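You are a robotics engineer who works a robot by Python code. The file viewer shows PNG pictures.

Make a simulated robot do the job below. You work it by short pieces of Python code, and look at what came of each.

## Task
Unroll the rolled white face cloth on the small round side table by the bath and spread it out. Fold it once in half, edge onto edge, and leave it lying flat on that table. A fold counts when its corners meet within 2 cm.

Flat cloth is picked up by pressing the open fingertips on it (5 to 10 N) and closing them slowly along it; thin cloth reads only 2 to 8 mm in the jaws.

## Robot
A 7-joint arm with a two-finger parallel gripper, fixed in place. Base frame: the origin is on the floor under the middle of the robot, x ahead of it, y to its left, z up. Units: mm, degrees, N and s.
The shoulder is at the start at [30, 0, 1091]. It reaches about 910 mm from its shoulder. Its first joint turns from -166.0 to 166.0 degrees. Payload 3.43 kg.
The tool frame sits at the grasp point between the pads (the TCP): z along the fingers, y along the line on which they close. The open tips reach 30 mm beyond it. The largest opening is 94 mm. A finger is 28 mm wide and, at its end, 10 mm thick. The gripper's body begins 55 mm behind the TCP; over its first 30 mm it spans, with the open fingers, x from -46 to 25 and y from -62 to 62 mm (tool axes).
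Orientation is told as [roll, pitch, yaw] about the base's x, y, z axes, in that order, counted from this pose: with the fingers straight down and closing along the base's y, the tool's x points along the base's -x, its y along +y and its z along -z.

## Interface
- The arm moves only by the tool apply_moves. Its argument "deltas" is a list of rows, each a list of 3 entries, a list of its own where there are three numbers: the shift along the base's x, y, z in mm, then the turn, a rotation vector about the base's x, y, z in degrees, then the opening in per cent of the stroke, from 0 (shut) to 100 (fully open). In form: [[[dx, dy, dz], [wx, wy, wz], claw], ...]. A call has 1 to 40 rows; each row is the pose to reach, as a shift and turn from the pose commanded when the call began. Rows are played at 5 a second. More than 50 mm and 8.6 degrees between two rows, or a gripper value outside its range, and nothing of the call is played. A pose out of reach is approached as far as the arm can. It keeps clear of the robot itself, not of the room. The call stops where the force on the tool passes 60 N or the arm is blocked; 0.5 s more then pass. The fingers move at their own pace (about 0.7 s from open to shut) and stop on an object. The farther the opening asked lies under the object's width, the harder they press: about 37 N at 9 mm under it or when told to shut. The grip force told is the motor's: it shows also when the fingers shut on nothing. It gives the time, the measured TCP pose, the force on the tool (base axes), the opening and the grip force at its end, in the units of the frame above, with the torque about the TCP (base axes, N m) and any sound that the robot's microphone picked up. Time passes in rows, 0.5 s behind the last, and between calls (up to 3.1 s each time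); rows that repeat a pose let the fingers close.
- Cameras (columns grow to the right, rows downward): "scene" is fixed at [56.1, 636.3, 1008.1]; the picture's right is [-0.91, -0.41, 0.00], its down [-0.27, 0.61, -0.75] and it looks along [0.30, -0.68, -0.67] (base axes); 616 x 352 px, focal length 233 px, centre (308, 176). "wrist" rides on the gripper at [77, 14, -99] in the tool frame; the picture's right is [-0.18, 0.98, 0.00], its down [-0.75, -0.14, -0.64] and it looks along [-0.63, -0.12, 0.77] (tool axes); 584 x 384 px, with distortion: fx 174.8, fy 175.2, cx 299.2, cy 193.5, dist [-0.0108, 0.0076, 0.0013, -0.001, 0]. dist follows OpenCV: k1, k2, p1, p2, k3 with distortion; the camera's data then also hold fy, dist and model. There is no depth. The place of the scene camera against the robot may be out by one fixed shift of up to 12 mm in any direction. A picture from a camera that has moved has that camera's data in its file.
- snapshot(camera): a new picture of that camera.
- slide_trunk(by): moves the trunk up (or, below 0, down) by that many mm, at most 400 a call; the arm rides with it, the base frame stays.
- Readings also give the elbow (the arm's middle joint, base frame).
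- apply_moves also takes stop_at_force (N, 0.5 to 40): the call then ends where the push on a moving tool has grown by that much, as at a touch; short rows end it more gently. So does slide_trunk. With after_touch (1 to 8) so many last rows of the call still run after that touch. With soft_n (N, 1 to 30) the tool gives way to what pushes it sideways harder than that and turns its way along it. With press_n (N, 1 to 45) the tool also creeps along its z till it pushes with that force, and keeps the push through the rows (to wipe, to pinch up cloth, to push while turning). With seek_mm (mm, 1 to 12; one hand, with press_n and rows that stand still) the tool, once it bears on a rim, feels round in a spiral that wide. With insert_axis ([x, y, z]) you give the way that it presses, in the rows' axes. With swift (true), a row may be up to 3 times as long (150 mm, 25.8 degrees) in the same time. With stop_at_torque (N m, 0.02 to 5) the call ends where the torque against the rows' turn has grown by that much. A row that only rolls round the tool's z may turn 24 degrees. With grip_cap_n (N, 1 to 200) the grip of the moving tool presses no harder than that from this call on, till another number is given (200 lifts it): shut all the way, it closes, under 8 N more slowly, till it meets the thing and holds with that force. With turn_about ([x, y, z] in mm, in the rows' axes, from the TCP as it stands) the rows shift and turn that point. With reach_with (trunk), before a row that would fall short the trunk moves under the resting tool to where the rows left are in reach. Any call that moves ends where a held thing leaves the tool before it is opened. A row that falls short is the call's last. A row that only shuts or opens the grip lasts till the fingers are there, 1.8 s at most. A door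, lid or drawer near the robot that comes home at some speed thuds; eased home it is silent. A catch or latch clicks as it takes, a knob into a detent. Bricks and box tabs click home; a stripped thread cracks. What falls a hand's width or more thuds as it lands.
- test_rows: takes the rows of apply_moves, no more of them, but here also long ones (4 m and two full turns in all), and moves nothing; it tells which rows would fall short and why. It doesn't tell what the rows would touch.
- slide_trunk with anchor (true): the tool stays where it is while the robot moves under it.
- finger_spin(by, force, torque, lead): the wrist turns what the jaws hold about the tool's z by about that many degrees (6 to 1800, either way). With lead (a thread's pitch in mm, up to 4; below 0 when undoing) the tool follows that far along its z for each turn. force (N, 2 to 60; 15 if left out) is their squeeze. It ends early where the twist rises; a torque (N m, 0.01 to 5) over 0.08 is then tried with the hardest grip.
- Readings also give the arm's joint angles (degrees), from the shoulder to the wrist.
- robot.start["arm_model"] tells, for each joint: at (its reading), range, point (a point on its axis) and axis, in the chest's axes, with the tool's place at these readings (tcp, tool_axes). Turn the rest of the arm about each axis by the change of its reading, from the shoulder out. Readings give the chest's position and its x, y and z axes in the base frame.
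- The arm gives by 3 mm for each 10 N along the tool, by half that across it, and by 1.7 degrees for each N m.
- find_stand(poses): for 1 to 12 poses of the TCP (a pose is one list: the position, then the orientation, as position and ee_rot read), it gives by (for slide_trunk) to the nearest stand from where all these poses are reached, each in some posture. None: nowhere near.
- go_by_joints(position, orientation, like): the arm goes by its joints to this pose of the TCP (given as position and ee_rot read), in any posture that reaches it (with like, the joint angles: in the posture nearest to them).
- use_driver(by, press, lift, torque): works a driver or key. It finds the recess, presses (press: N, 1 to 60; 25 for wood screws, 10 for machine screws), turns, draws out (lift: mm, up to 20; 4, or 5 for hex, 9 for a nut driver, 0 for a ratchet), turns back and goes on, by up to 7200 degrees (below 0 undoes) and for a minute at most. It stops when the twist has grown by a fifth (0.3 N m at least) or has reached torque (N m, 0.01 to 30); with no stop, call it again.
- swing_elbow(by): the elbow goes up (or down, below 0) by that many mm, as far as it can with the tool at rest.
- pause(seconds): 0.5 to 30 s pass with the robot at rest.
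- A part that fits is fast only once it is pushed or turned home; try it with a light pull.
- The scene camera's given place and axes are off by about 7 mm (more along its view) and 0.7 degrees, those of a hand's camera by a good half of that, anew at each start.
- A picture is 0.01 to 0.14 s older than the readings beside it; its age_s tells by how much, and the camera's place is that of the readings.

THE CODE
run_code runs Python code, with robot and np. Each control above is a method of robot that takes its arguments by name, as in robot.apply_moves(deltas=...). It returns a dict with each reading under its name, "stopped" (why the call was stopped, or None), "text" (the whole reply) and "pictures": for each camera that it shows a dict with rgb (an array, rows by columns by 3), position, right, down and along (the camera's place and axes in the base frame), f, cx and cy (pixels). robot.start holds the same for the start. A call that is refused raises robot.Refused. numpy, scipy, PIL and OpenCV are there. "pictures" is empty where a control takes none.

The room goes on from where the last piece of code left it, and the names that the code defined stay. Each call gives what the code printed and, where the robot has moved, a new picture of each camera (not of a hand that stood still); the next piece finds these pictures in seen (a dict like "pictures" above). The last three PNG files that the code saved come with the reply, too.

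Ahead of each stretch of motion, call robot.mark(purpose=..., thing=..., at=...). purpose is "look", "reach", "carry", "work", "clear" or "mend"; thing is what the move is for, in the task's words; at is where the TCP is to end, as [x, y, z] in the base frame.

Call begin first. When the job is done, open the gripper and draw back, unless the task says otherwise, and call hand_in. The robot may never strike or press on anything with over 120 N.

Request:
begin()

```text
The code runs in /workdir/runs/start0.
clock: 0.0
position: [405.6, -241.5, 743.7]
ee_rot: [-0.1, 0.1, 0.0]
force: [-0.5, 0.0, 0.1]
moment: [0.05, 0.0, 0.04]
grip_width: 94.0
gripper_force: 0.1
joint angles: [32.4, 55.8, -0.3, 109.2, 1.1, 15.0, -33.7]
elbow: [300.5, -175.2, 1265.6]
trunk travel left (down, up): [-100.0, 490.0]
chest position: [-0.4, 0.1, 1091.2]
chest axes: [[1.0, 0.0004, -0.0002], [-0.0004, 1.0, 0.0001], [0.0002, -0.0001, 1.0]]
at 0 s; pictures: scene, wrist
```

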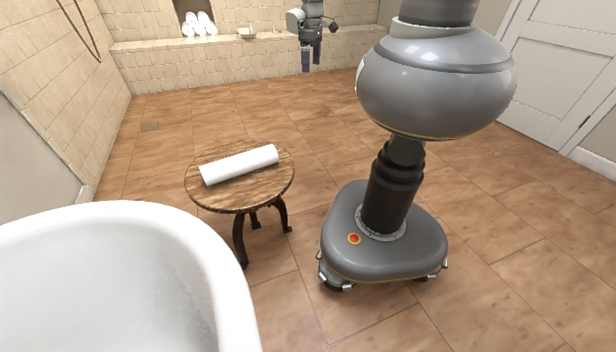

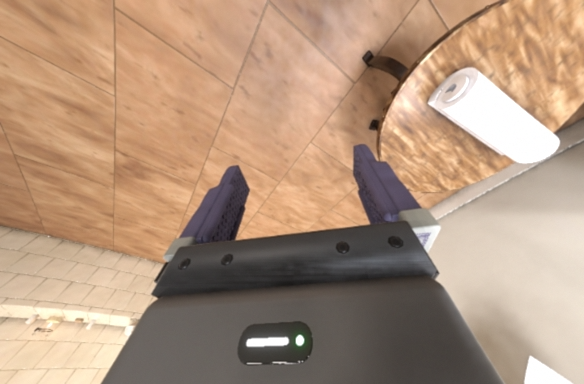

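```python
import numpy as np, cv2
from PIL import Image
s=robot.start
print(s.keys())
for k,v in s.items():
    if k not in('pictures','text'): print(k,v)
for c,p in s['pictures'].items():
    print(c,{k:(v if k!='rgb' else v.shape) for k,v in p.items()})
def crop(p,x0,y0,x1,y1,z,name):
    im=Image.fromarray(p['rgb']).crop((x0,y0,x1,y1)).resize(((x1-x0)*z,(y1-y0)*z),Image.BICUBIC)
    im.save(name)
P0=s['pictures']
crop(P0['scene'],170,120,320,280,7,'a.png')
crop(P0['wrist'],350,0,584,220,5,'b.png')
```

```text
dict_keys(['stopped', 'text', 'clock', 'position', 'ee_rot', 'force', 'moment', 'grip_width', 'gripper_force', 'joint angles', 'elbow', 'trunk travel left (down, up)', 'chest position', 'chest axes', 'pictures', 'arm_model'])
stopped None
clock 0.0
position [405.6, -241.5, 743.7]
ee_rot [-0.1, 0.1, 0.0]
force [-0.5, 0.0, 0.1]
moment [0.05, 0.0, 0.04]
grip_width 94.0
gripper_force 0.1
joint angles [32.4, 55.8, -0.3, 109.2, 1.1, 15.0, -33.7]
elbow [300.5, -175.2, 1265.6]
trunk travel left (down, up) [-100.0, 490.0]
chest position [-0.4, 0.1, 1091.2]
chest axes [[1.0, 0.0004, -0.0002], [-0.0004, 1.0, 0.0001], [0.0002, -0.0001, 1.0]]
arm_model {'at': [32.41, 55.84, -0.33, 109.16, 1.11, 15.01, -33.69], 'range': [[-164.0, 164.0], [-84.0, 118.0], [-147.0, 147.0], [2.0, 147.0], [-164.0, 164.0], [-115.0, 115.0], [-172.0, 172.0]], 'point': [[29.8, 0.1, -165.4], [29.7, 0.1, 0.2], [106.0, -48.3, 61.6], [301.7, -172.7, 173.7], [355.4, -207.6, 79.6], [404.7, -240.4, -141.1], [404.7, -240.4, -211.1]], 'axis': [[0.0002, -0.0001, -1.0], [0.5359, 0.8443, 0.0], [0.6984, -0.4434, 0.5618], [0.5387, 0.8425, -0.0048], [0.2158, -0.1435, -0.9658], [0.5544, 0.8322, 0.0002], [0.0003, 0.0001, -1.0]], 'slides': [False, False, False, False, False, False, False], 'tcp': [404.8, -240.4, -346.1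], 'tool_axes': [[-1.0, -0.0003, -0.0003], [-0.0003, 1.0, 0.0001], [0.0003, 0.0001, -1.0]]}
scene {'position': array([  56.1,  636.3, 1008.1]), 'right': array([-0.9141, -0.4054,  0.    ]), 'down': array([-0.2702,  0.6093, -0.7455]), 'along': array([ 0.3022, -0.6815, -0.6665]), 'f': 233.4, 'cx': 308.0, 'cy': 176.0, 'age_s': 0.112, 'rgb': (352, 616, 3)}
wrist {'position': array([ 327. , -225.7,  843.8]), 'right': array([ 1.836e-01,  9.830e-01, -4.000e-04]), 'down': array([ 0.7536, -0.1405,  0.6422]), 'along': array([ 0.6313, -0.1181, -0.7665]), 'f': 174.8, 'cx': 299.2, 'cy': 193.5, 'fy': 175.2, 'dist': array([-0.0108,  0.0076,  0.0013, -0.001 ,  0.    ]), 'model': 'radial', 'age_s': 0.107, 'rgb': (384, 584, 3)}
at 0 s; pictures: a.png, b.png
```

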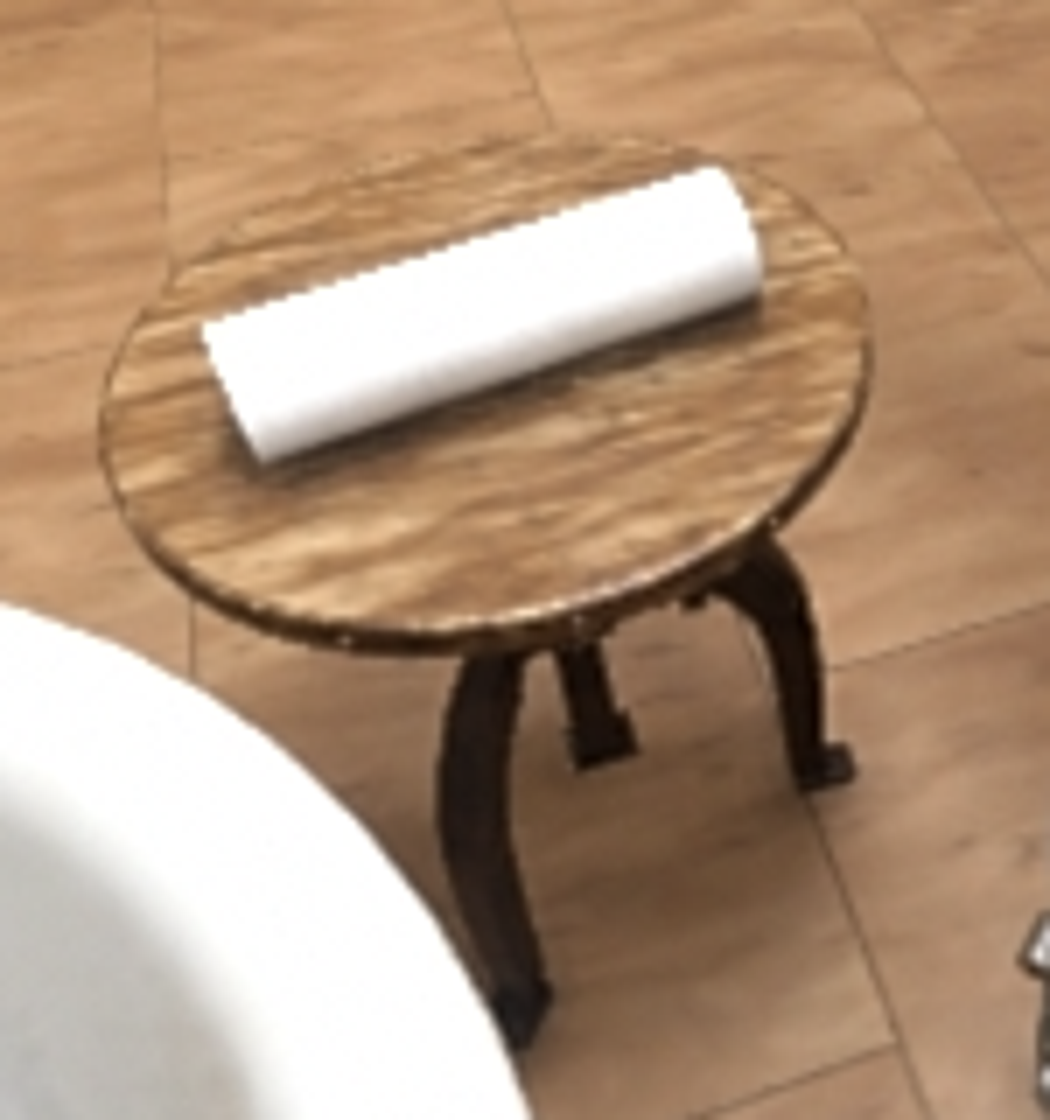

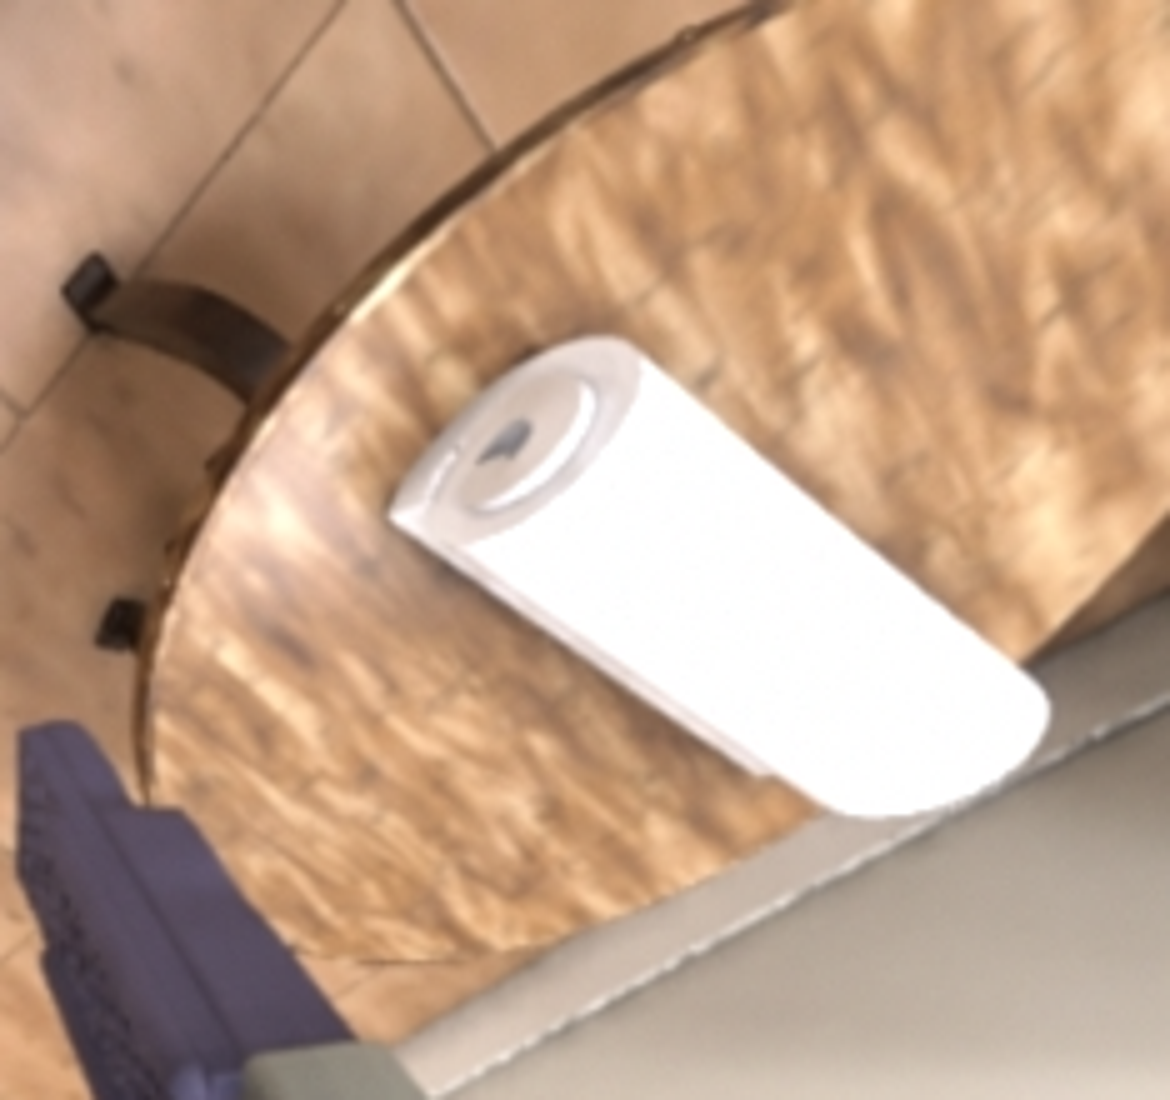

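```python
from scipy.optimize import least_squares
from scipy.spatial.transform import Rotation as Rot
def ray(p,u,v):
    if 'dist' in p:
        K=np.array([[p['f'],0,p['cx']],[0,p['fy'],p['cy']],[0,0,1.]])
        x,y=cv2.undistortPoints(np.array([[[u,v]]],float),K,np.array(p['dist'],float))[0,0]
    else:
        x,y=(u-p['cx'])/p['f'],(v-p['cy'])/p['f']
    d=x*p['right']+y*p['down']+p['along']
    return np.array(p['position'],float),d/np.linalg.norm(d)
def onz(p,u,v,z):
    o,d=ray(p,u,v); return o+d*(z-o[2])/d[2]
def proj(p,X):
    X=np.atleast_2d(np.array(X,float))-p['position']
    c=np.stack([X@p['right'],X@p['down'],X@p['along']],1)
    if 'dist' in p:
        K=np.array([[p['f'],0,p['cx']],[0,p['fy'],p['cy']],[0,0,1.]])
        return cv2.projectPoints(c,np.zeros(3),np.zeros(3),K,np.array(p['dist'],float))[0][:,0]
    return np.stack([c[:,0]/c[:,2]*p['f']+p['cx'],c[:,1]/c[:,2]*p['f']+p['cy']],1)
def tri(obs):
    A=np.zeros((3,3));b=np.zeros(3)
    rs=[ray(*o) for o in obs]
    for o,d in rs:
        M=np.eye(3)-np.outer(d,d);A+=M;b+=M@o
    X=np.linalg.solve(A,b)
    return X,[np.linalg.norm(np.cross(X-o,d)) for o,d in rs]
def cp(pts,x0,y0,z): return [(x0+u/z-0.5,y0+v/z-0.5) for u,v in pts]
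sp=cp([(103,430),(115,360),(170,275),(260,205),(400,153),(550,132),(700,148),(800,200),(860,275),(868,330),(850,400),(790,490),(700,560),(600,603),(450,632),(330,625),(220,585),(140,515)],170,120,7)
wp=cp([(790,5),(650,80),(500,170),(400,270),(300,375),(220,500),(165,620),(150,720),(155,790),(320,957),(420,962),(540,945),(700,880),(800,822),(1040,650),(1160,525)],350,0,5)
def res(q):
    r=[]
    for p,pts in((P0['scene'],sp),(P0['wrist'],wp)):
        for u,v in pts:
            X=onz(p,u,v,q[2]); r.append(np.hypot(X[0]-q[0],X[1]-q[1])-q[3])
    return r
f=least_squares(res,[450,100,450,200]);print(f.x,np.round(f.fun,1))
for p,pts in((P0['scene'],sp),(P0['wrist'],wp)):
  for z in (440,460,480,500,520):
    XY=np.array([onz(p,u,v,z)[:2] for u,v in pts])
    g=least_squares(lambda q:np.hypot(*(XY-q[:2]).T)-q[2],[450,100,200]);print(z,g.x.round(1),g.fun.std().round(1))
zt=f.x[2]
for u,v in cp([(388,515),(760,775),(530,352)],350,0,5): print(onz(P0['wrist'],u,v,zt))
for u,v in cp([(265,462),(760,290),(203,325),(718,168)],170,120,7): print(onz(P0['scene'],u,v,zt+20),onz(P0['scene'],u,v,zt+50))
```

```text
[544.06793994 121.60348374 448.94918189 197.41678612] [ 11.5  15.4  20.5  23.5  16.2   8.9   2.2  -7.9 -11.9 -14.3 -15.2  -9.9
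  -4.1  -1.1   2.5   3.7   3.3   4.6  13.8  12.4  14.5   9.4   8.4   3.5
   0.4  -6.  -10.3 -20.2 -22.4 -18.6 -17.8 -16.4  -1.2   2.7]
440 [567.1 115.6 203.9] 3.6
460 [549.1 133.9 196.7] 3.5
480 [531.1 152.3 189.5] 3.4
500 [513.1 170.6 182.3] 3.3
520 [495.1 188.9 175.2] 3.1
440 [529.7 132.4 199. ] 1.8
460 [519.7 114.6 189.2] 1.7
480 [509.6  96.9 179.3] 1.6
500 [499.6  79.2 169.4] 1.5
520 [489.5  61.4 159.6] 1.4
[460.08504775  17.79190698 448.94918189]
[619.41095466 231.77628384 448.94918189]
[411.26255782  53.90359042 448.94918189]
[586.36968376 263.45977545 468.94918189] [556.86385723 284.20574552 498.94918189]
[437.00118964  53.11794031 468.94918189] [415.80668282  85.56797322 498.94918189]
[687.36856117 196.36678574 468.94918189] [652.24284829 220.8460149  498.94918189]
[516.53258283 -38.18644755 468.94918189] [490.91270612  -0.65595933 498.94918189]
at 0 s; pictures: none, as the robot has not moved
```

```python
def rect(p,O,eu,ev,ur,vr,s=2.0,grid=None,gamma=1.0):
    us=np.arange(ur[0],ur[1],1/s);vs=np.arange(vr[1],vr[0],-1/s)
    U,V=np.meshgrid(us,vs)
    X=np.array(O,float)+U[...,None]*np.array(eu)+V[...,None]*np.array(ev)
    uv=proj(p,X.reshape(-1,3)).reshape(U.shape+(2,)).astype(np.float32)
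    im=cv2.remap(p['rgb'],uv[...,0],uv[...,1],cv2.INTER_CUBIC)
    if gamma!=1: im=(255*(im/255.)**gamma).astype(np.uint8)
    im=np.ascontiguousarray(im)
    if grid:
        ov=im.copy()
        for u in np.arange(np.ceil(ur[0]/grid)*grid,ur[1],grid):
            x=int((u-ur[0])*s);cv2.line(ov,(x,0),(x,im.shape[0]),(0,120,255),1);cv2.putText(im,str(int(u)),(x+2,12),0,0.4,(0,0,255),1);cv2.putText(ov,str(int(u)),(x+2,12),0,0.4,(0,0,255),1)
        for v in np.arange(np.ceil(vr[0]/grid)*grid,vr[1],grid):
            y=int((vr[1]-v)*s);cv2.line(ov,(0,y),(im.shape[1],y),(0,120,255),1);cv2.putText(im,str(int(v)),(2,y-2),0,0.4,(0,0,255),1);cv2.putText(ov,str(int(v)),(2,y-2),0,0.4,(0,0,255),1)
        im=cv2.addWeighted(im,0.65,ov,0.35,0)
    return im
def save(im,n): Image.fromarray(im).save(n)
ims=[robot.snapshot(camera='wrist')['pictures']['wrist'] for i in range(6)]
pw=dict(ims[0]);pw['rgb']=np.mean([i['rgb'] for i in ims],0).astype(np.uint8)
zt=450
A=onz(pw,*cp([(388,515)],350,0,5)[0],zt+2);B=onz(pw,*cp([(760,775)],350,0,5)[0],zt+2)
a=(B-A)/np.linalg.norm(B-A);n=np.array([a[1],-a[0],0]);print(A,B,a,n,np.linalg.norm(B-A))
save(rect(pw,[A[0],A[1],zt],n,[0,0,1],(-100,20),(-20,80),8,10,2.5),'a.png')
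save(rect(pw,[0,0,zt],[1,0,0],[0,1,0],(300,760),(-100,360),2,50),'b.png')
save(rect(P0['scene'],[0,0,zt],[1,0,0],[0,1,0],(300,790),(-100,360),2,50),'c.png')
```

```text
[459.05676503  15.91056475 452.        ] [617.15163901 228.24158956 452.        ] [0.59720789 0.80208649 0.        ] [ 0.80208649 -0.59720789  0.        ] 264.72335233569254
at 0 s; pictures: a.png, b.png, c.png
```

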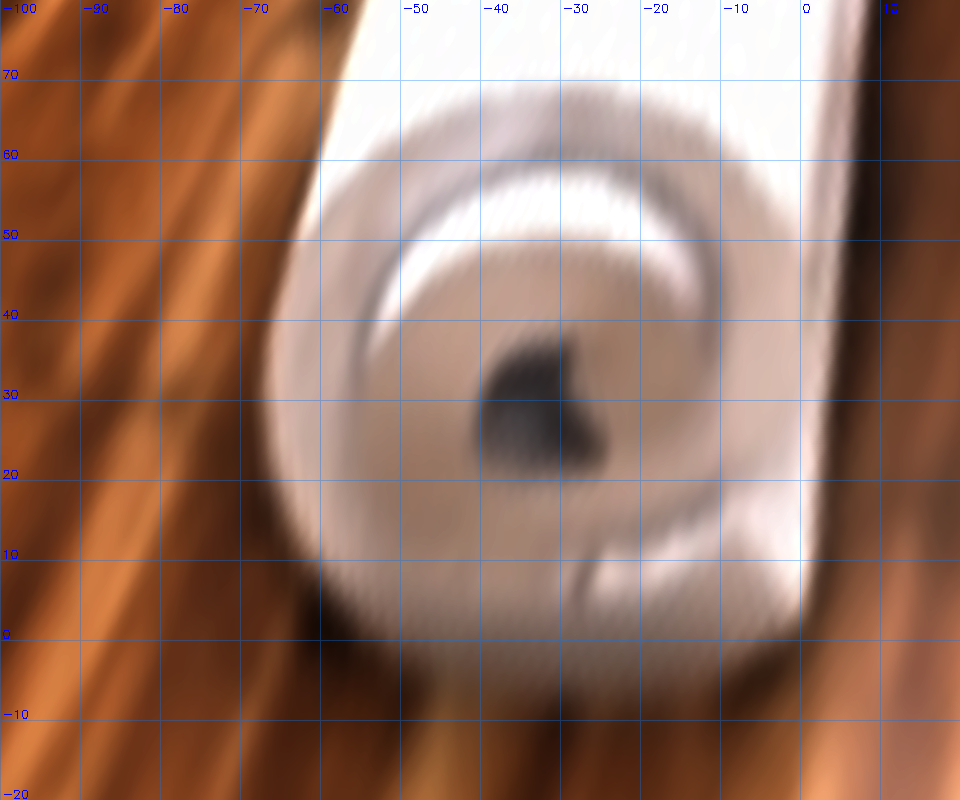

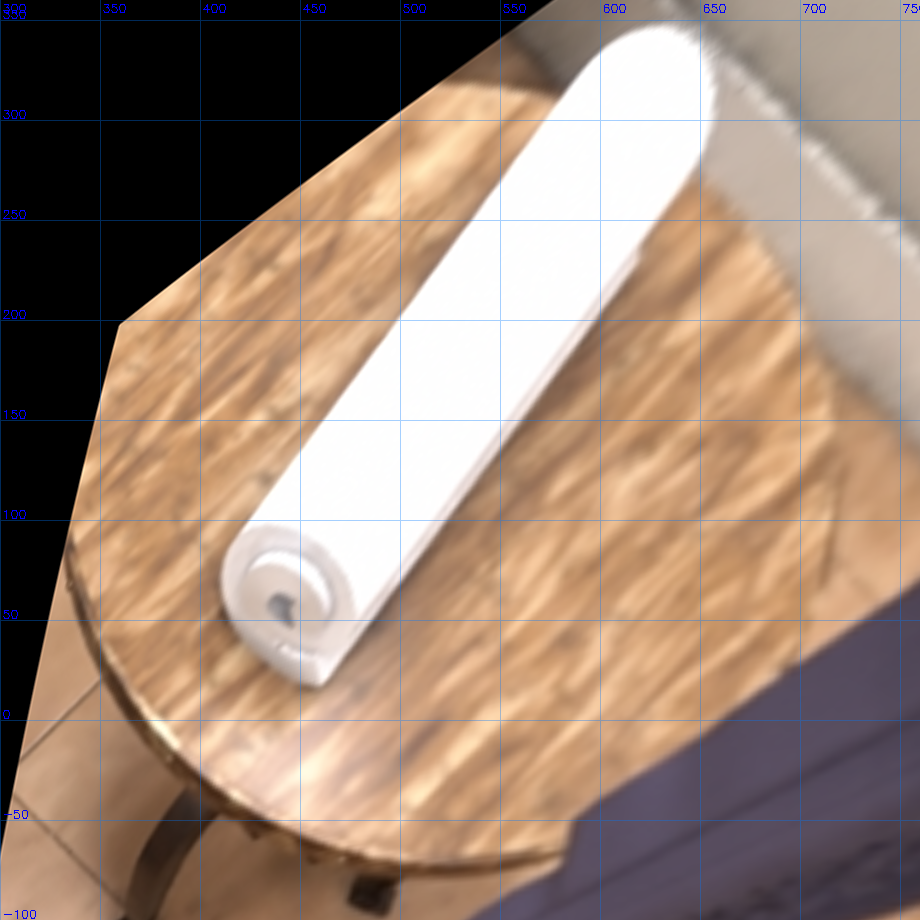

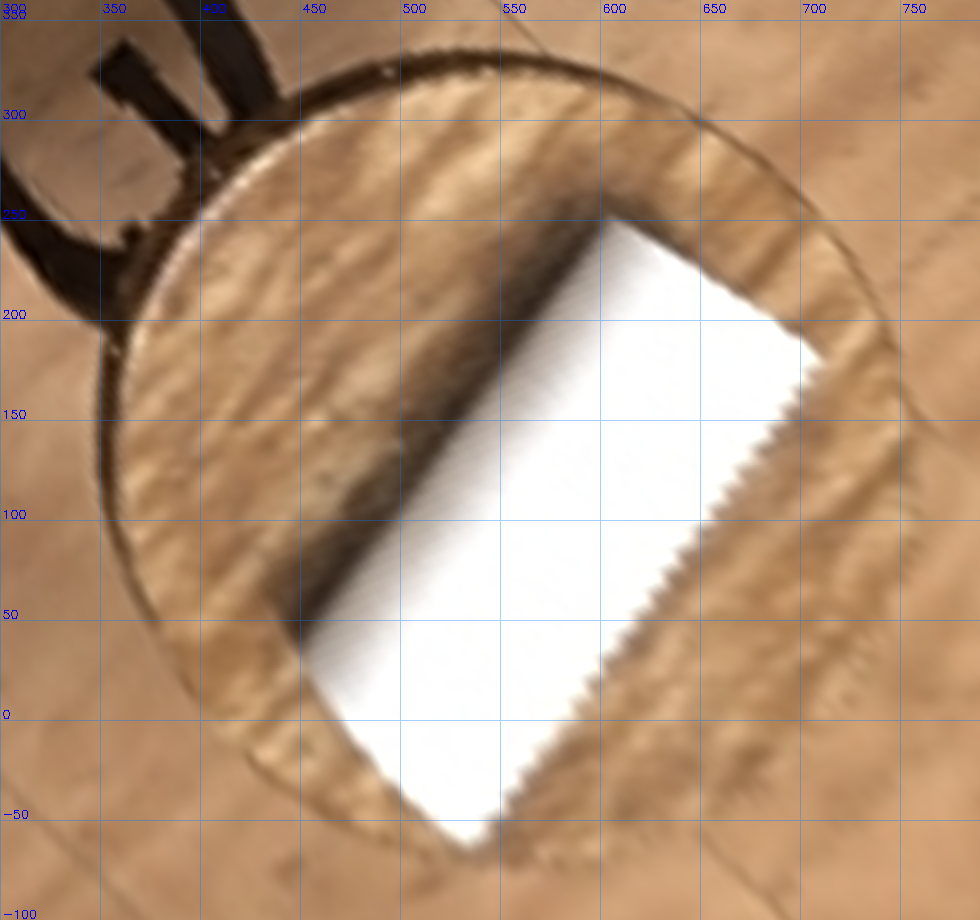

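```python
R0=np.diag([-1.,1,-1])
def Rof(rpy): return Rot.from_euler('xyz',rpy,degrees=True).as_matrix()@R0
def rpy(R): return Rot.from_matrix(R@R0.T).as_euler('xyz',degrees=True)
def Rty(yaw,tilt,roll=0):
    # tilt>0: tips lean toward tool +x (camera side)
    return Rot.from_euler('z',yaw,degrees=True).as_matrix()@Rot.from_euler('y',tilt,degrees=True).as_matrix()@Rot.from_euler('x',roll,degrees=True).as_matrix()@R0
yaw0=np.degrees(np.arctan2(n[1],n[0]));print(yaw0,Rty(yaw0,25))
C=np.array([525,124,450.])
def pose(tip,R): return list(np.array(tip)-30*R[:,2])+list(rpy(R))
for name,tip,R in [('push25',C+n*40+[0,0,12],Rty(yaw0,25)),('push35',C+n*40+[0,0,12],Rty(yaw0,35)),('far',C+n*140,Rty(yaw0,0)),('far2',C+n*150,Rty(yaw0+90,0)),('near',C-n*140,Rty(yaw0,-50)),('near2',C-n*190,Rty(yaw0,35))]:
    r=robot.find_stand(poses=[[float(x) for x in pose(tip,R)]]);print(name,r['text'])
```

```text
-36.67018794160706 [[-0.72693723  0.59720789 -0.3389764 ]
 [ 0.54125416  0.80208649  0.25239096]
 [ 0.42261826  0.         -0.90630779]]
push25 by: None
push35 by: None
far by: None
far2 by: None
near by: -100.0
near2 by: -100.0
at 0 s; pictures: scene, wrist
```

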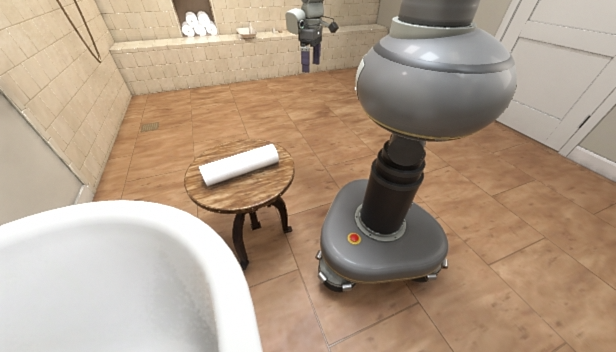

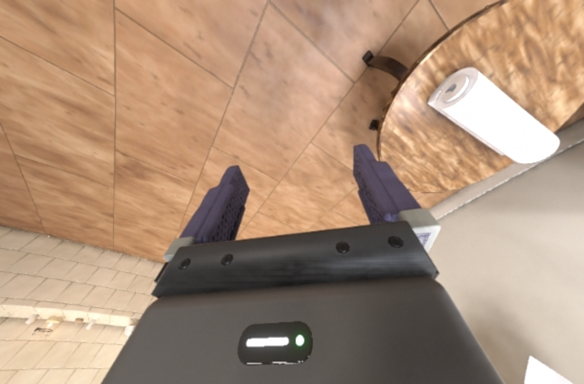

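```python
def wd(tip,R):
    w=np.array(tip)-235*R[:,2]; return np.linalg.norm(w-[30,0,991])
def ok(tip,R):
    r=robot.find_stand(poses=[[float(x) for x in pose(tip,R)]]); return r['text']
for s_ in (0,40,70,100,120,140):
    for t in (-20,-10,0,10,20):
        tip=C+n*s_;R=Rty(yaw0,t)
        print(s_,t,round(wd(tip,R)),ok(tip,R),end=' | ')
    print()
```

```text
0 -20 563 by: -100.0 | 0 -10 576 by: -100.0 | 0 0 595 by: -100.0 | 0 10 620 by: -100.0 | 0 20 649 by: -100.0 | 
40 -20 582 by: -100.0 | 40 -10 596 by: -100.0 | 40 0 618 by: -100.0 | 40 10 644 by: -100.0 | 40 20 675 by: None | 
70 -20 597 by: -100.0 | 70 -10 613 by: -100.0 | 70 0 636 by: -100.0 | 70 10 663 by: -100.0 | 70 20 695 by: None | 
100 -20 613 by: -100.0 | 100 -10 631 by: -100.0 | 100 0 655 by: -100.0 | 100 10 683 by: None | 100 20 716 by: None | 
120 -20 625 by: -100.0 | 120 -10 643 by: -100.0 | 120 0 668 by: -100.0 | 120 10 697 by: None | 120 20 730 by: None | 
140 -20 636 by: -100.0 | 140 -10 656 by: -100.0 | 140 0 681 by: None | 140 10 711 by: None | 140 20 744 by: None |
at 0 s; pictures: scene, wrist
```

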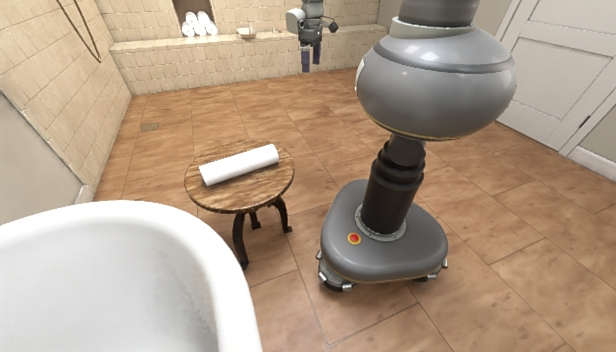

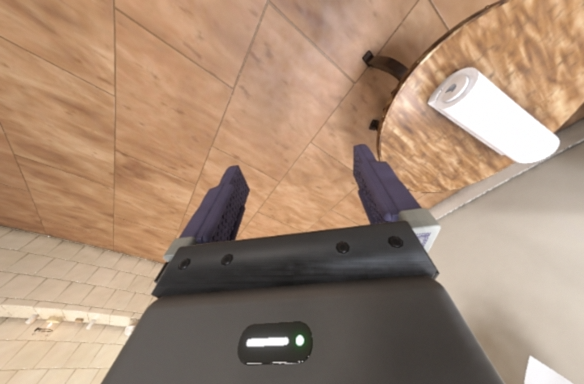

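```python
st={'r':robot.start,'g':100.0}
def cur():
    r=st['r'];return np.array(r['position'],float),Rof(r['ee_rot'])
def tipnow():
    p,R=cur();return p+30*R[:,2]
def show(r):
    st['r']=r
    print({k:r.get(k) for k in('stopped','clock','position','ee_rot','force','moment','grip_width','gripper_force','joint angles','trunk travel left (down, up)')},'tip',tipnow().round(1))
    t=[l for l in r['text'].split('\n') if not any(l.startswith(k) for k in('clock','position','ee_rot','force','moment','grip','joint','elbow','trunk','chest'))]
    if t: print(t)
    return r
def rows_from(way,base=None,step=35,astep=7):
    # way: list of (tip,R,grip[,n]); straight pieces for the fingertip point
    p0,Rb=base if base is not None else cur()
    t0=p0+30*Rb[:,2];Ra=Rb;g0=st['g'];rows=[]
    for w in way:
        t1,R1,g1=np.array(w[0],float),w[1],w[2]
        rv=Rot.from_matrix(R1@Ra.T).as_rotvec()
        k=max(1,int(np.ceil(np.linalg.norm(t1-t0)/step)),int(np.ceil(np.degrees(np.linalg.norm(rv))/astep)))
        if len(w)>3:k=max(k,w[3])
        for i in range(1,k+1):
            f=i/k;R=Rot.from_rotvec(rv*f).as_matrix()@Ra;t=t0+(t1-t0)*f
            rows.append([[float(x) for x in t-30*R[:,2]-p0],[float(x) for x in Rot.from_matrix(R@Rb.T).as_rotvec(degrees=True)],float(g0+(g1-g0)*f)])
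        t0,Ra,g0=t1,R1,g1
    return rows
def go(way,step=35,astep=7,base=None,**kw):
    rows=rows_from(way,base,step,astep)
    r=robot.apply_moves(deltas=rows,**kw);st['g']=way[-1][2];st['cmd']=(np.array(way[-1][0],float)-30*way[-1][1][:,2],way[-1][1])
    return show(r)
def tcp(tip,R): return [round(float(x),1) for x in np.array(tip)-30*R[:,2]]
tip=C+n*38+[0,0,125];R=Rty(yaw0,15)
robot.mark(purpose='reach',thing='rolled white face cloth',at=tcp(tip,R))
show(robot.slide_trunk(by=-100))
r=go([(tip,R,100)],step=40)
```

```text
{'stopped': None, 'clock': 1.8, 'position': [406.2, -240.3, 644.2], 'ee_rot': [-0.1, 0.1, 0.1], 'force': [-0.1, 0.2, 0.0], 'moment': [0.03, 0.04, -0.02], 'grip_width': 94.0, 'gripper_force': 0.2, 'joint angles': [32.5, 55.7, -0.2, 109.2, 0.6, 15.1, -33.2], 'trunk travel left (down, up)': [0.0, 590.0]} tip [ 406.1 -240.4  614.2]
{'stopped': None, 'clock': 4.3, 'position': [560.3, 95.1, 604.0], 'ee_rot': [-0.1, 14.7, -36.7], 'force': [0.4, 0.4, 0.7], 'moment': [0.01, 0.02, -0.03], 'grip_width': 94.0, 'gripper_force': 0.0, 'joint angles': [-10.5, 72.9, -6.7, 73.9, 23.1, 46.6, 26.6], 'trunk travel left (down, up)': [0.0, 590.0]} tip [554.2  99.6 575. ]
at 4 s; pictures: scene, wrist
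```

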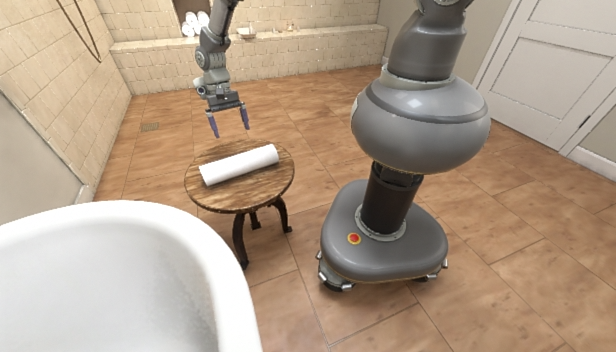

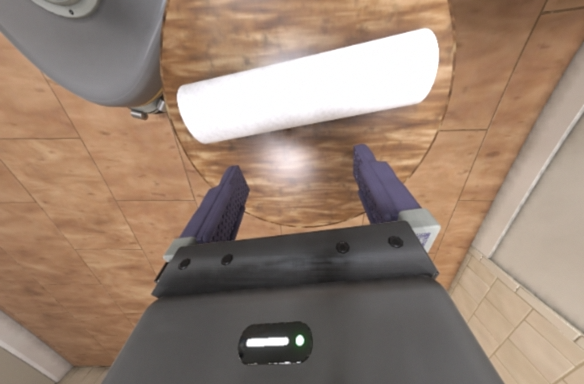

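```python
def snap(c,k=4):
    ims=[robot.snapshot(camera=c)['pictures'][c] for i in range(k)]
    p=dict(ims[0]);p['rgb']=np.mean([i['rgb'] for i in ims],0).astype(np.uint8);return p
W1=snap('wrist');S1=snap('scene')
crop(W1,140,0,480,250,4,'a.png')
crop(S1,170,70,310,230,7,'b.png')
print(proj(S1,[tipnow()+a*52,tipnow()-a*52]), proj(W1,[tipnow()+a*47,tipnow()-a*47]))
```

```text
[[223.95335408 139.86541101]
 [253.49825018 131.89209375]] [[354.43249231 159.87001413]
 [247.55106335 176.72411929]]
at 4 s; pictures: a.png, b.png
```

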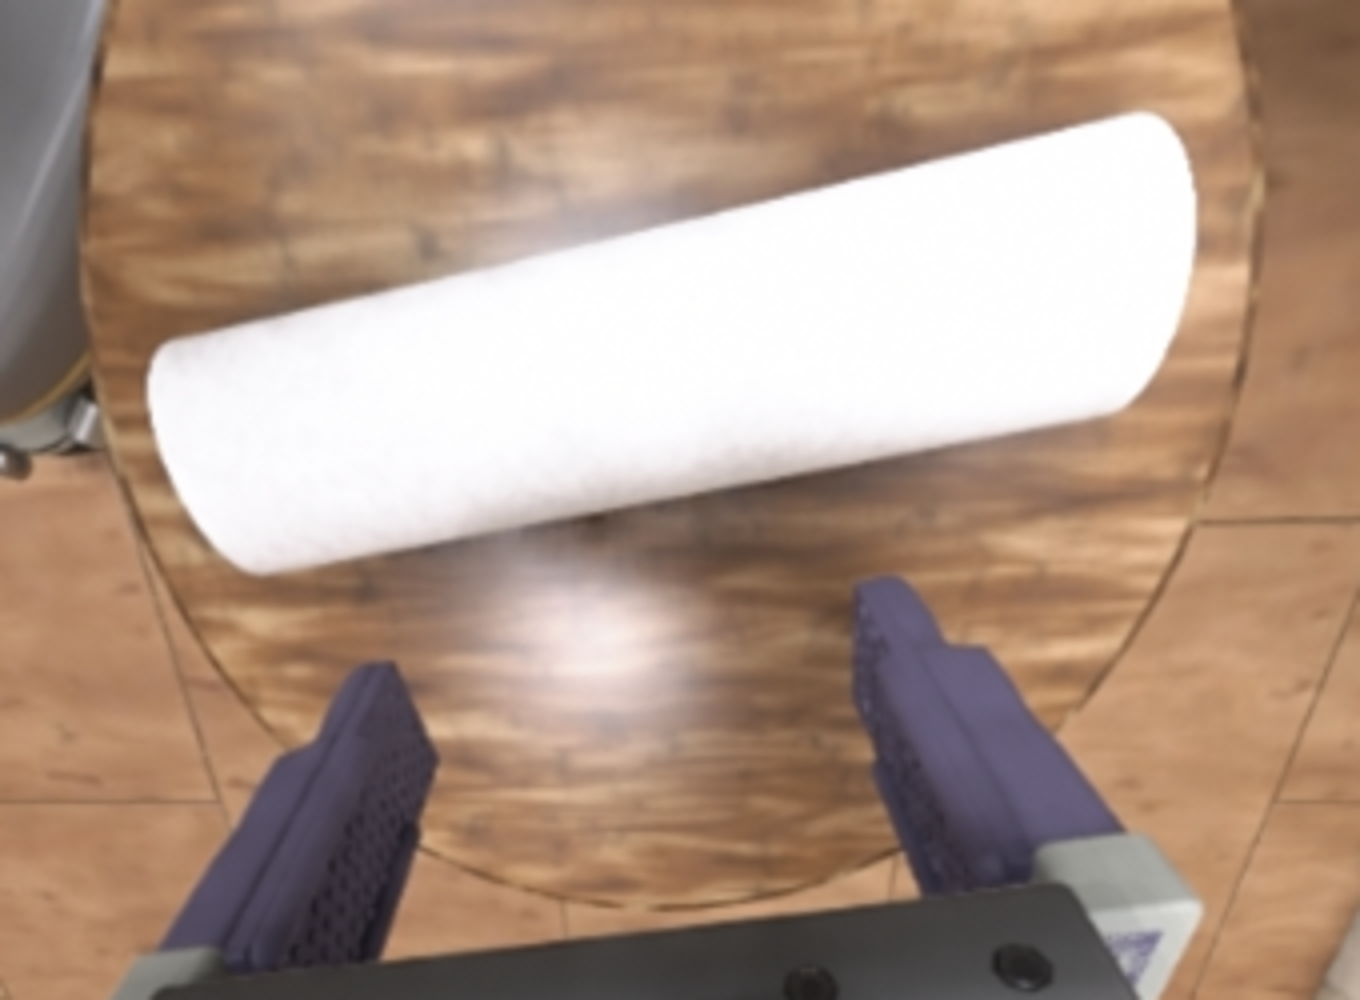

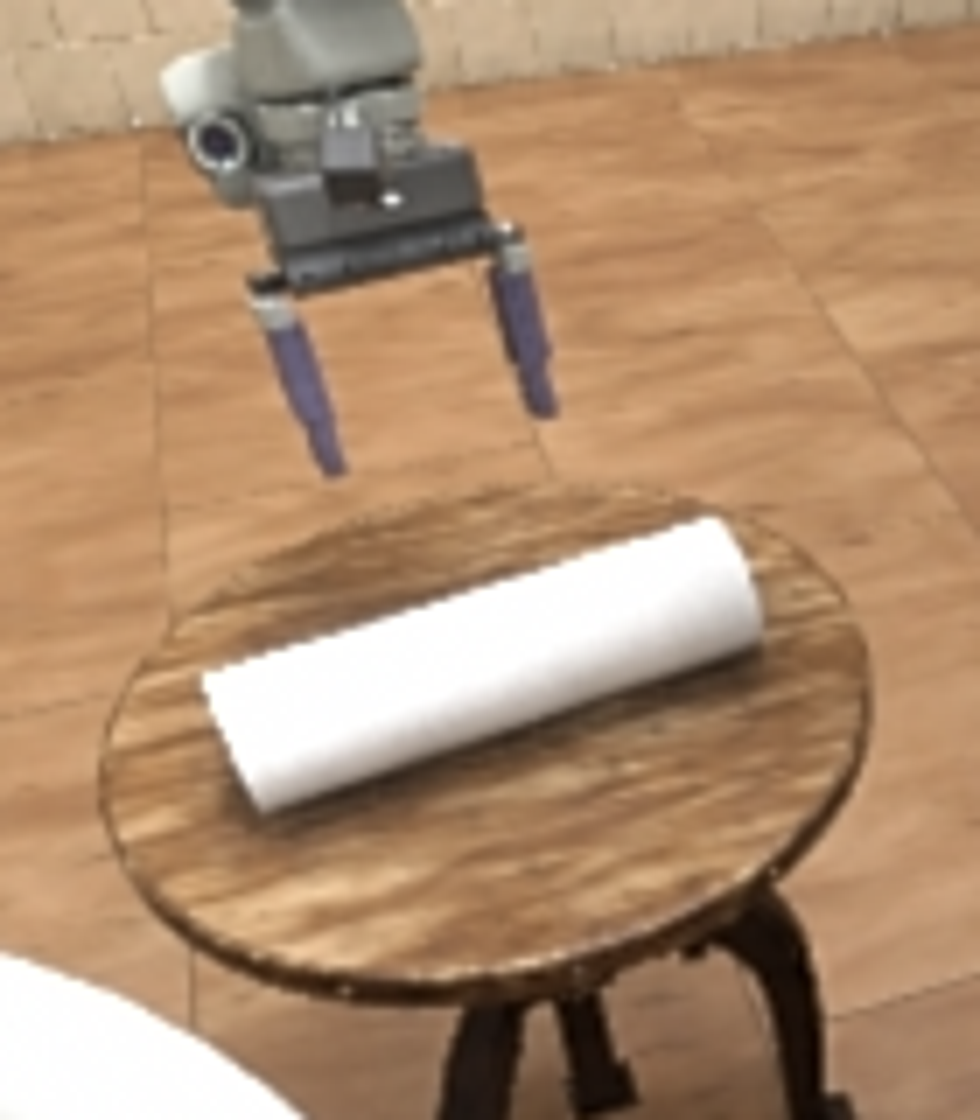

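```python
wp1=cp([(108,10),(92,150),(85,280),(105,430),(160,580),(250,718),(430,850),(560,898),(660,908),(780,893),(895,850),(1085,700),(1195,520),(1243,350),(1258,200),(1232,10)],140,0,4)
tipobs=[(tipnow()+a*52,cp([(333,472)],170,70,7)[0]),(tipnow()-a*52,cp([(544,414)],170,70,7)[0])]
def fixs(p,q):
    p=dict(p);Rr=Rot.from_rotvec(q[3:6],degrees=True).as_matrix()
    p['position']=P0['scene']['position']+q[:3]
    for k in('right','down','along'):p[k]=Rr@P0['scene'][k]
    return p
def res(q):
    r=[];ps=fixs(P0['scene'],q[4:])
    for p,pts,w in((ps,sp,3),(P0['wrist'],wp,3),(W1,wp1,2)):
        for u,v in pts:
            X=onz(p,u,v,q[2]); r.append((np.hypot(X[0]-q[0],X[1]-q[1])-q[3])/w)
    for X,uv in tipobs: r+=list((proj(ps,X)[0]-uv)/0.5)
    r+=list(q[4:7]/10)+list(q[7:]/0.6)
    return np.array(r)
f=least_squares(res,[525,124,450,195,0,0,0,0,0,0]);print(f.x.round(2),np.round(f.fun,1))
qs=f.x[4:];C=f.x[:3].copy();RT=f.x[3]
for z in (440,450,460,470):
    XY=np.array([onz(W1,u,v,z)[:2] for u,v in wp1])
    g=least_squares(lambda q:np.hypot(*(XY-q[:2]).T)-q[2],[450,100,200]);print(z,g.x.round(1),g.fun.std().round(1))
def top(p,z,s=2,g=50,gamma=1,ur=(-220,220),vr=(-220,220)):
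    # picture right = n, up = a
    return rect(p,[C[0],C[1],z],n,a,ur,vr,s,g,gamma)
save(top(W1,C[2]+36),'a.png')
```

```text
[ 5.2411e+02  1.2721e+02  4.4796e+02  1.9561e+02 -1.0020e+01 -3.2300e+00
  5.7800e+00  2.9000e-01  1.3600e+00 -3.4000e-01] [-0.3 -0.1  0.6  1.2 -0.3 -0.3  0.7 -0.2 -0.2 -0.9 -1.5 -0.6  0.4  0.7
  1.   0.7 -0.4 -1.2 -1.2 -1.1  0.4 -0.5  0.3  0.2  0.8  0.4  0.3  0.9
  0.2  0.8 -0.6 -1.5  0.2 -0.2  0.6 -0.6  0.1  0.7  0.9  1.2 -1.2 -0.6
 -0.6 -0.7 -0.7  0.2  0.5  0.2  0.6  0.1 -0.4 -0.8 -0.8  0.5 -1.  -0.3
  0.6  0.5  2.3 -0.6]
440 [523.  127.7 201.7] 1.2
450 [523.2 128.  194.5] 1.1
460 [523.4 128.4 187.3] 1.1
470 [523.6 128.7 180.1] 1.1
at 4 s; pictures: a.png
```

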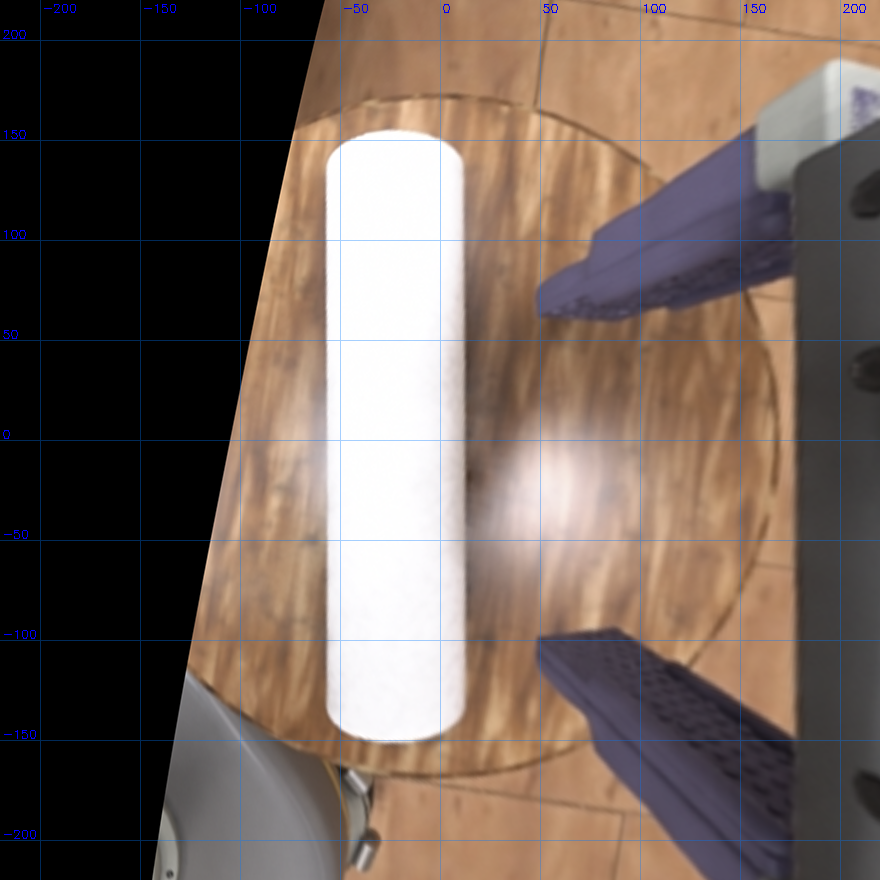

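```python
C[2]=449
def P(s,t,h): return C+s*n+t*a+np.array([0,0,h])
def loc(X): X=np.array(X)-C;return np.array([X@n,X@a,X[2]]).round(1)
robot.mark(purpose='reach',thing='rolled white face cloth',at=tcp(P(32,1,21),Rty(yaw0,15)))
go([(P(34,1,50),Rty(yaw0,15),100),(P(32,1,21),Rty(yaw0,15),100,2)],step=30)
robot.mark(purpose='work',thing='rolled white face cloth',at=tcp(P(-45,1,19),Rty(yaw0,35)))
go([(P(-45,1,19),Rty(yaw0,35),100)],step=8)
def views(g=1.0,h=2):
    global W,S
    W=snap('wrist');S=fixs(snap('scene'),qs)
    save(top(W,C[2]+h,gamma=g),'a.png');crop(S,170,100,310,240,7,'b.png');save(top(S,C[2]+h,gamma=g),'c.png')
views()
```

```text
{'stopped': None, 'clock': 5.8, 'position': [555.8, 106.7, 498.8], 'ee_rot': [0.3, 15.2, -36.9], 'force': [0.3, -0.4, 0.5], 'moment': [-0.01, 0.0, 0.0], 'grip_width': 94.0, 'gripper_force': 0.0, 'joint angles': [-10.1, 88.6, -5.4, 59.7, 23.8, 44.8, 27.6], 'trunk travel left (down, up)': [0.0, 590.0]} tip [549.6 111.5 469.8]
{'stopped': None, 'clock': 8.4, 'position': [504.7, 144.1, 493.1], 'ee_rot': [-0.3, 35.1, -36.6], 'force': [0.1, 0.1, 0.5], 'moment': [-0.04, 0.02, -0.02], 'grip_width': 94.0, 'gripper_force': 0.1, 'joint angles': [-7.0, 94.7, 1.0, 52.4, 25.4, 62.2, 25.8], 'trunk travel left (down, up)': [0.0, 590.0]} tip [490.8 154.3 468.6]
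at 8 s; pictures: scene, wrist, a.png, b.png, c.png
```

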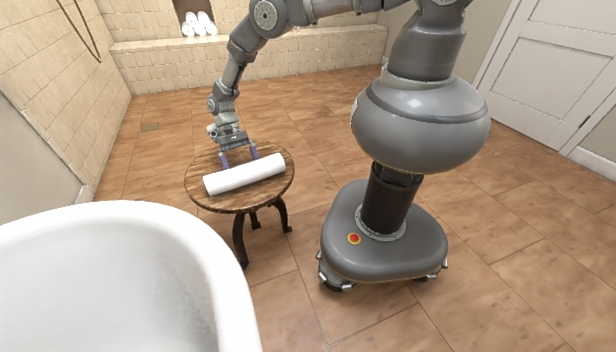

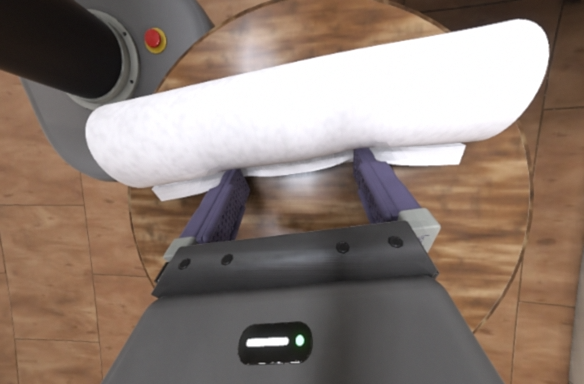

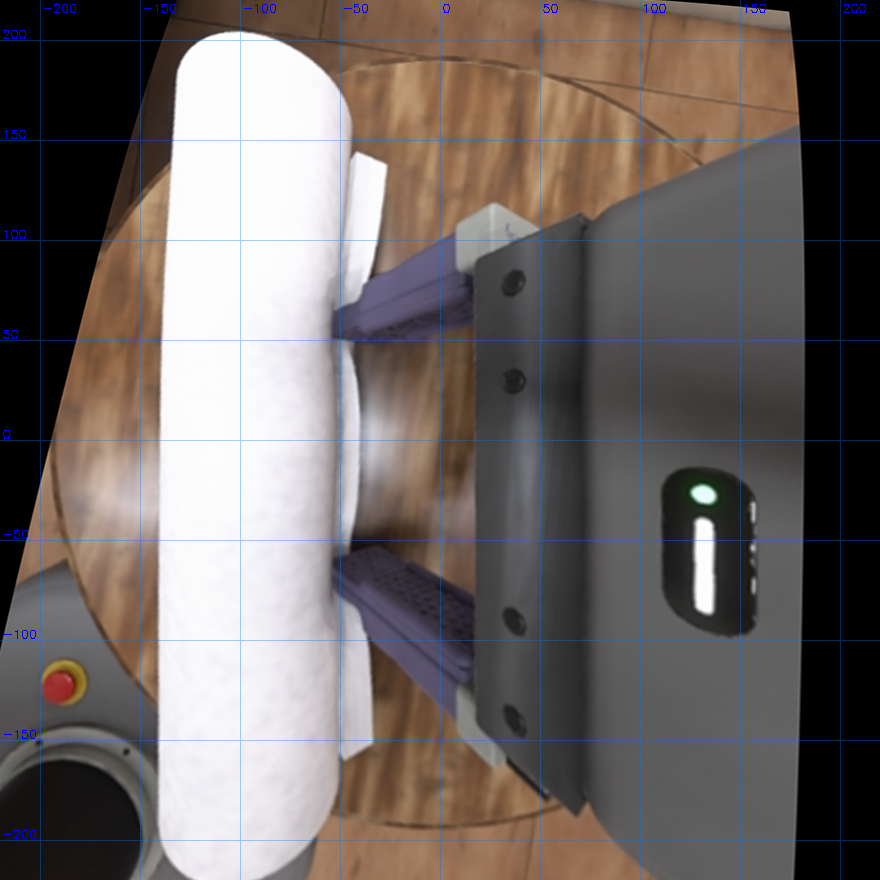

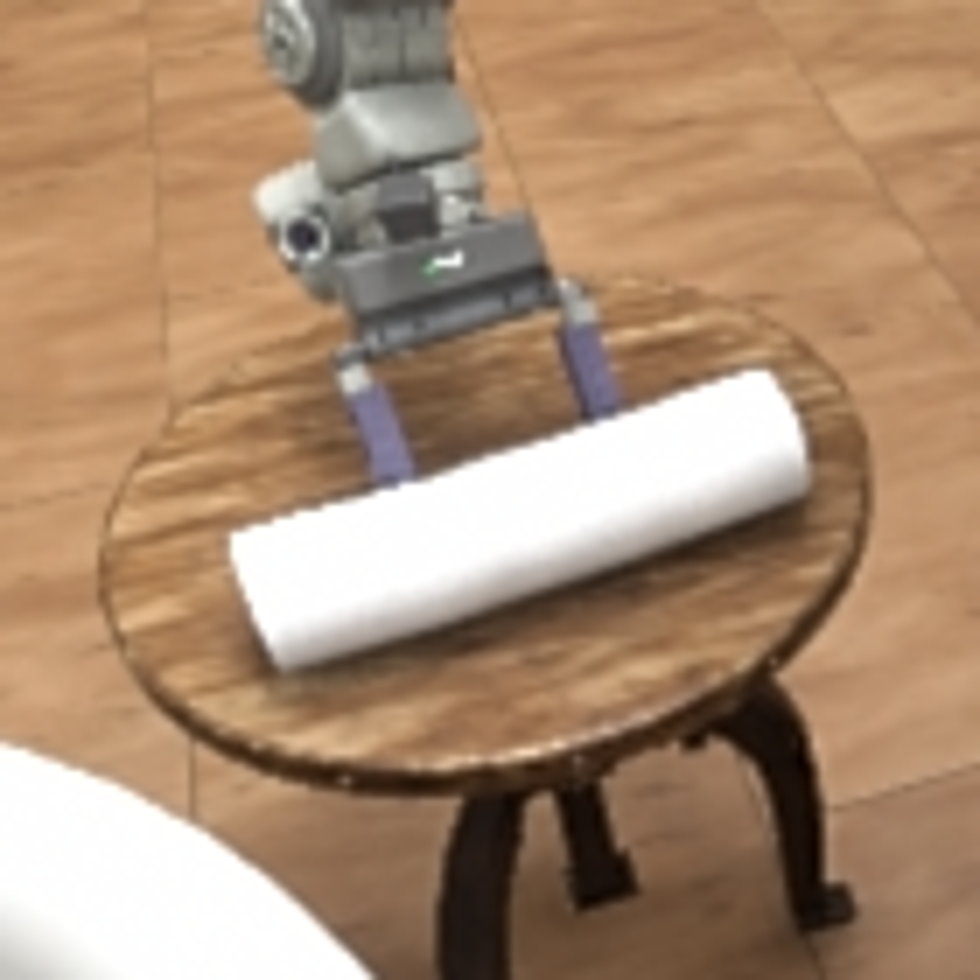

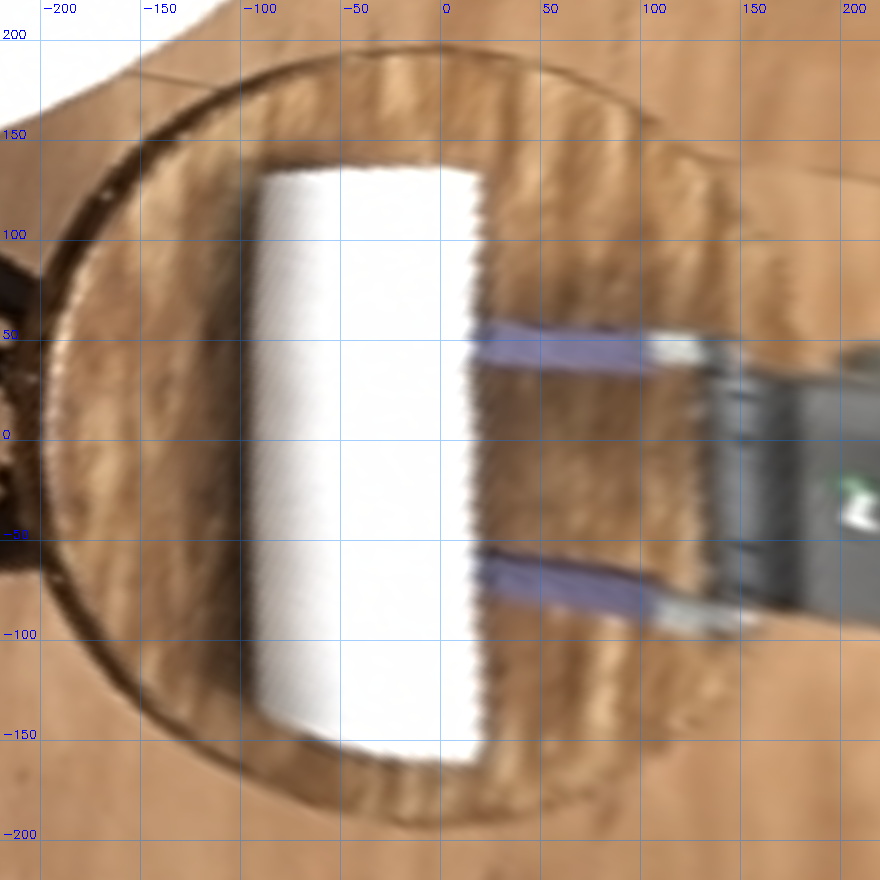

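```python
def cropg(p,x0,y0,x1,y1,z,name,gamma=1):
    im=np.array(Image.fromarray(p['rgb']).crop((x0,y0,x1,y1)).resize(((x1-x0)*z,(y1-y0)*z),Image.BICUBIC))
    save((255*(im/255.)**gamma).astype(np.uint8),name)
W2=W
cropg(W,130,130,320,230,7,'a.png',3);cropg(W,300,100,490,200,7,'b.png',3)
print(loc(W['position']))
for uv in [(153,187),(161,201),(465,145),(459,164)]:
    print(uv,[loc(onz(W,*uv,C[2]+h)) for h in (0,10,20,30)])
```

```text
[-33.7  16.1 169. ]
(153, 187) [array([ -49.6, -159.4,    0. ]), array([ -48.7, -149. ,   10. ]), array([ -47.7, -138.7,   20. ]), array([ -46.8, -128.3,   30. ])]
(161, 201) [array([ -33.6, -153.6,    0. ]), array([ -33.6, -143.5,   10. ]), array([ -33.6, -133.5,   20. ]), array([ -33.6, -123.4,   30. ])]
(465, 145) [array([-42.1, 145.7,   0. ]), array([-41.6, 138. ,  10. ]), array([-41.1, 130.3,  20. ]), array([-40.6, 122.7,  30. ])]
(459, 164) [array([-26.5, 139.8,   0. ]), array([-27. , 132.5,  10. ]), array([-27.4, 125.1,  20. ]), array([-27.8, 117.8,  30. ])]
at 8 s; pictures: a.png, b.png
```

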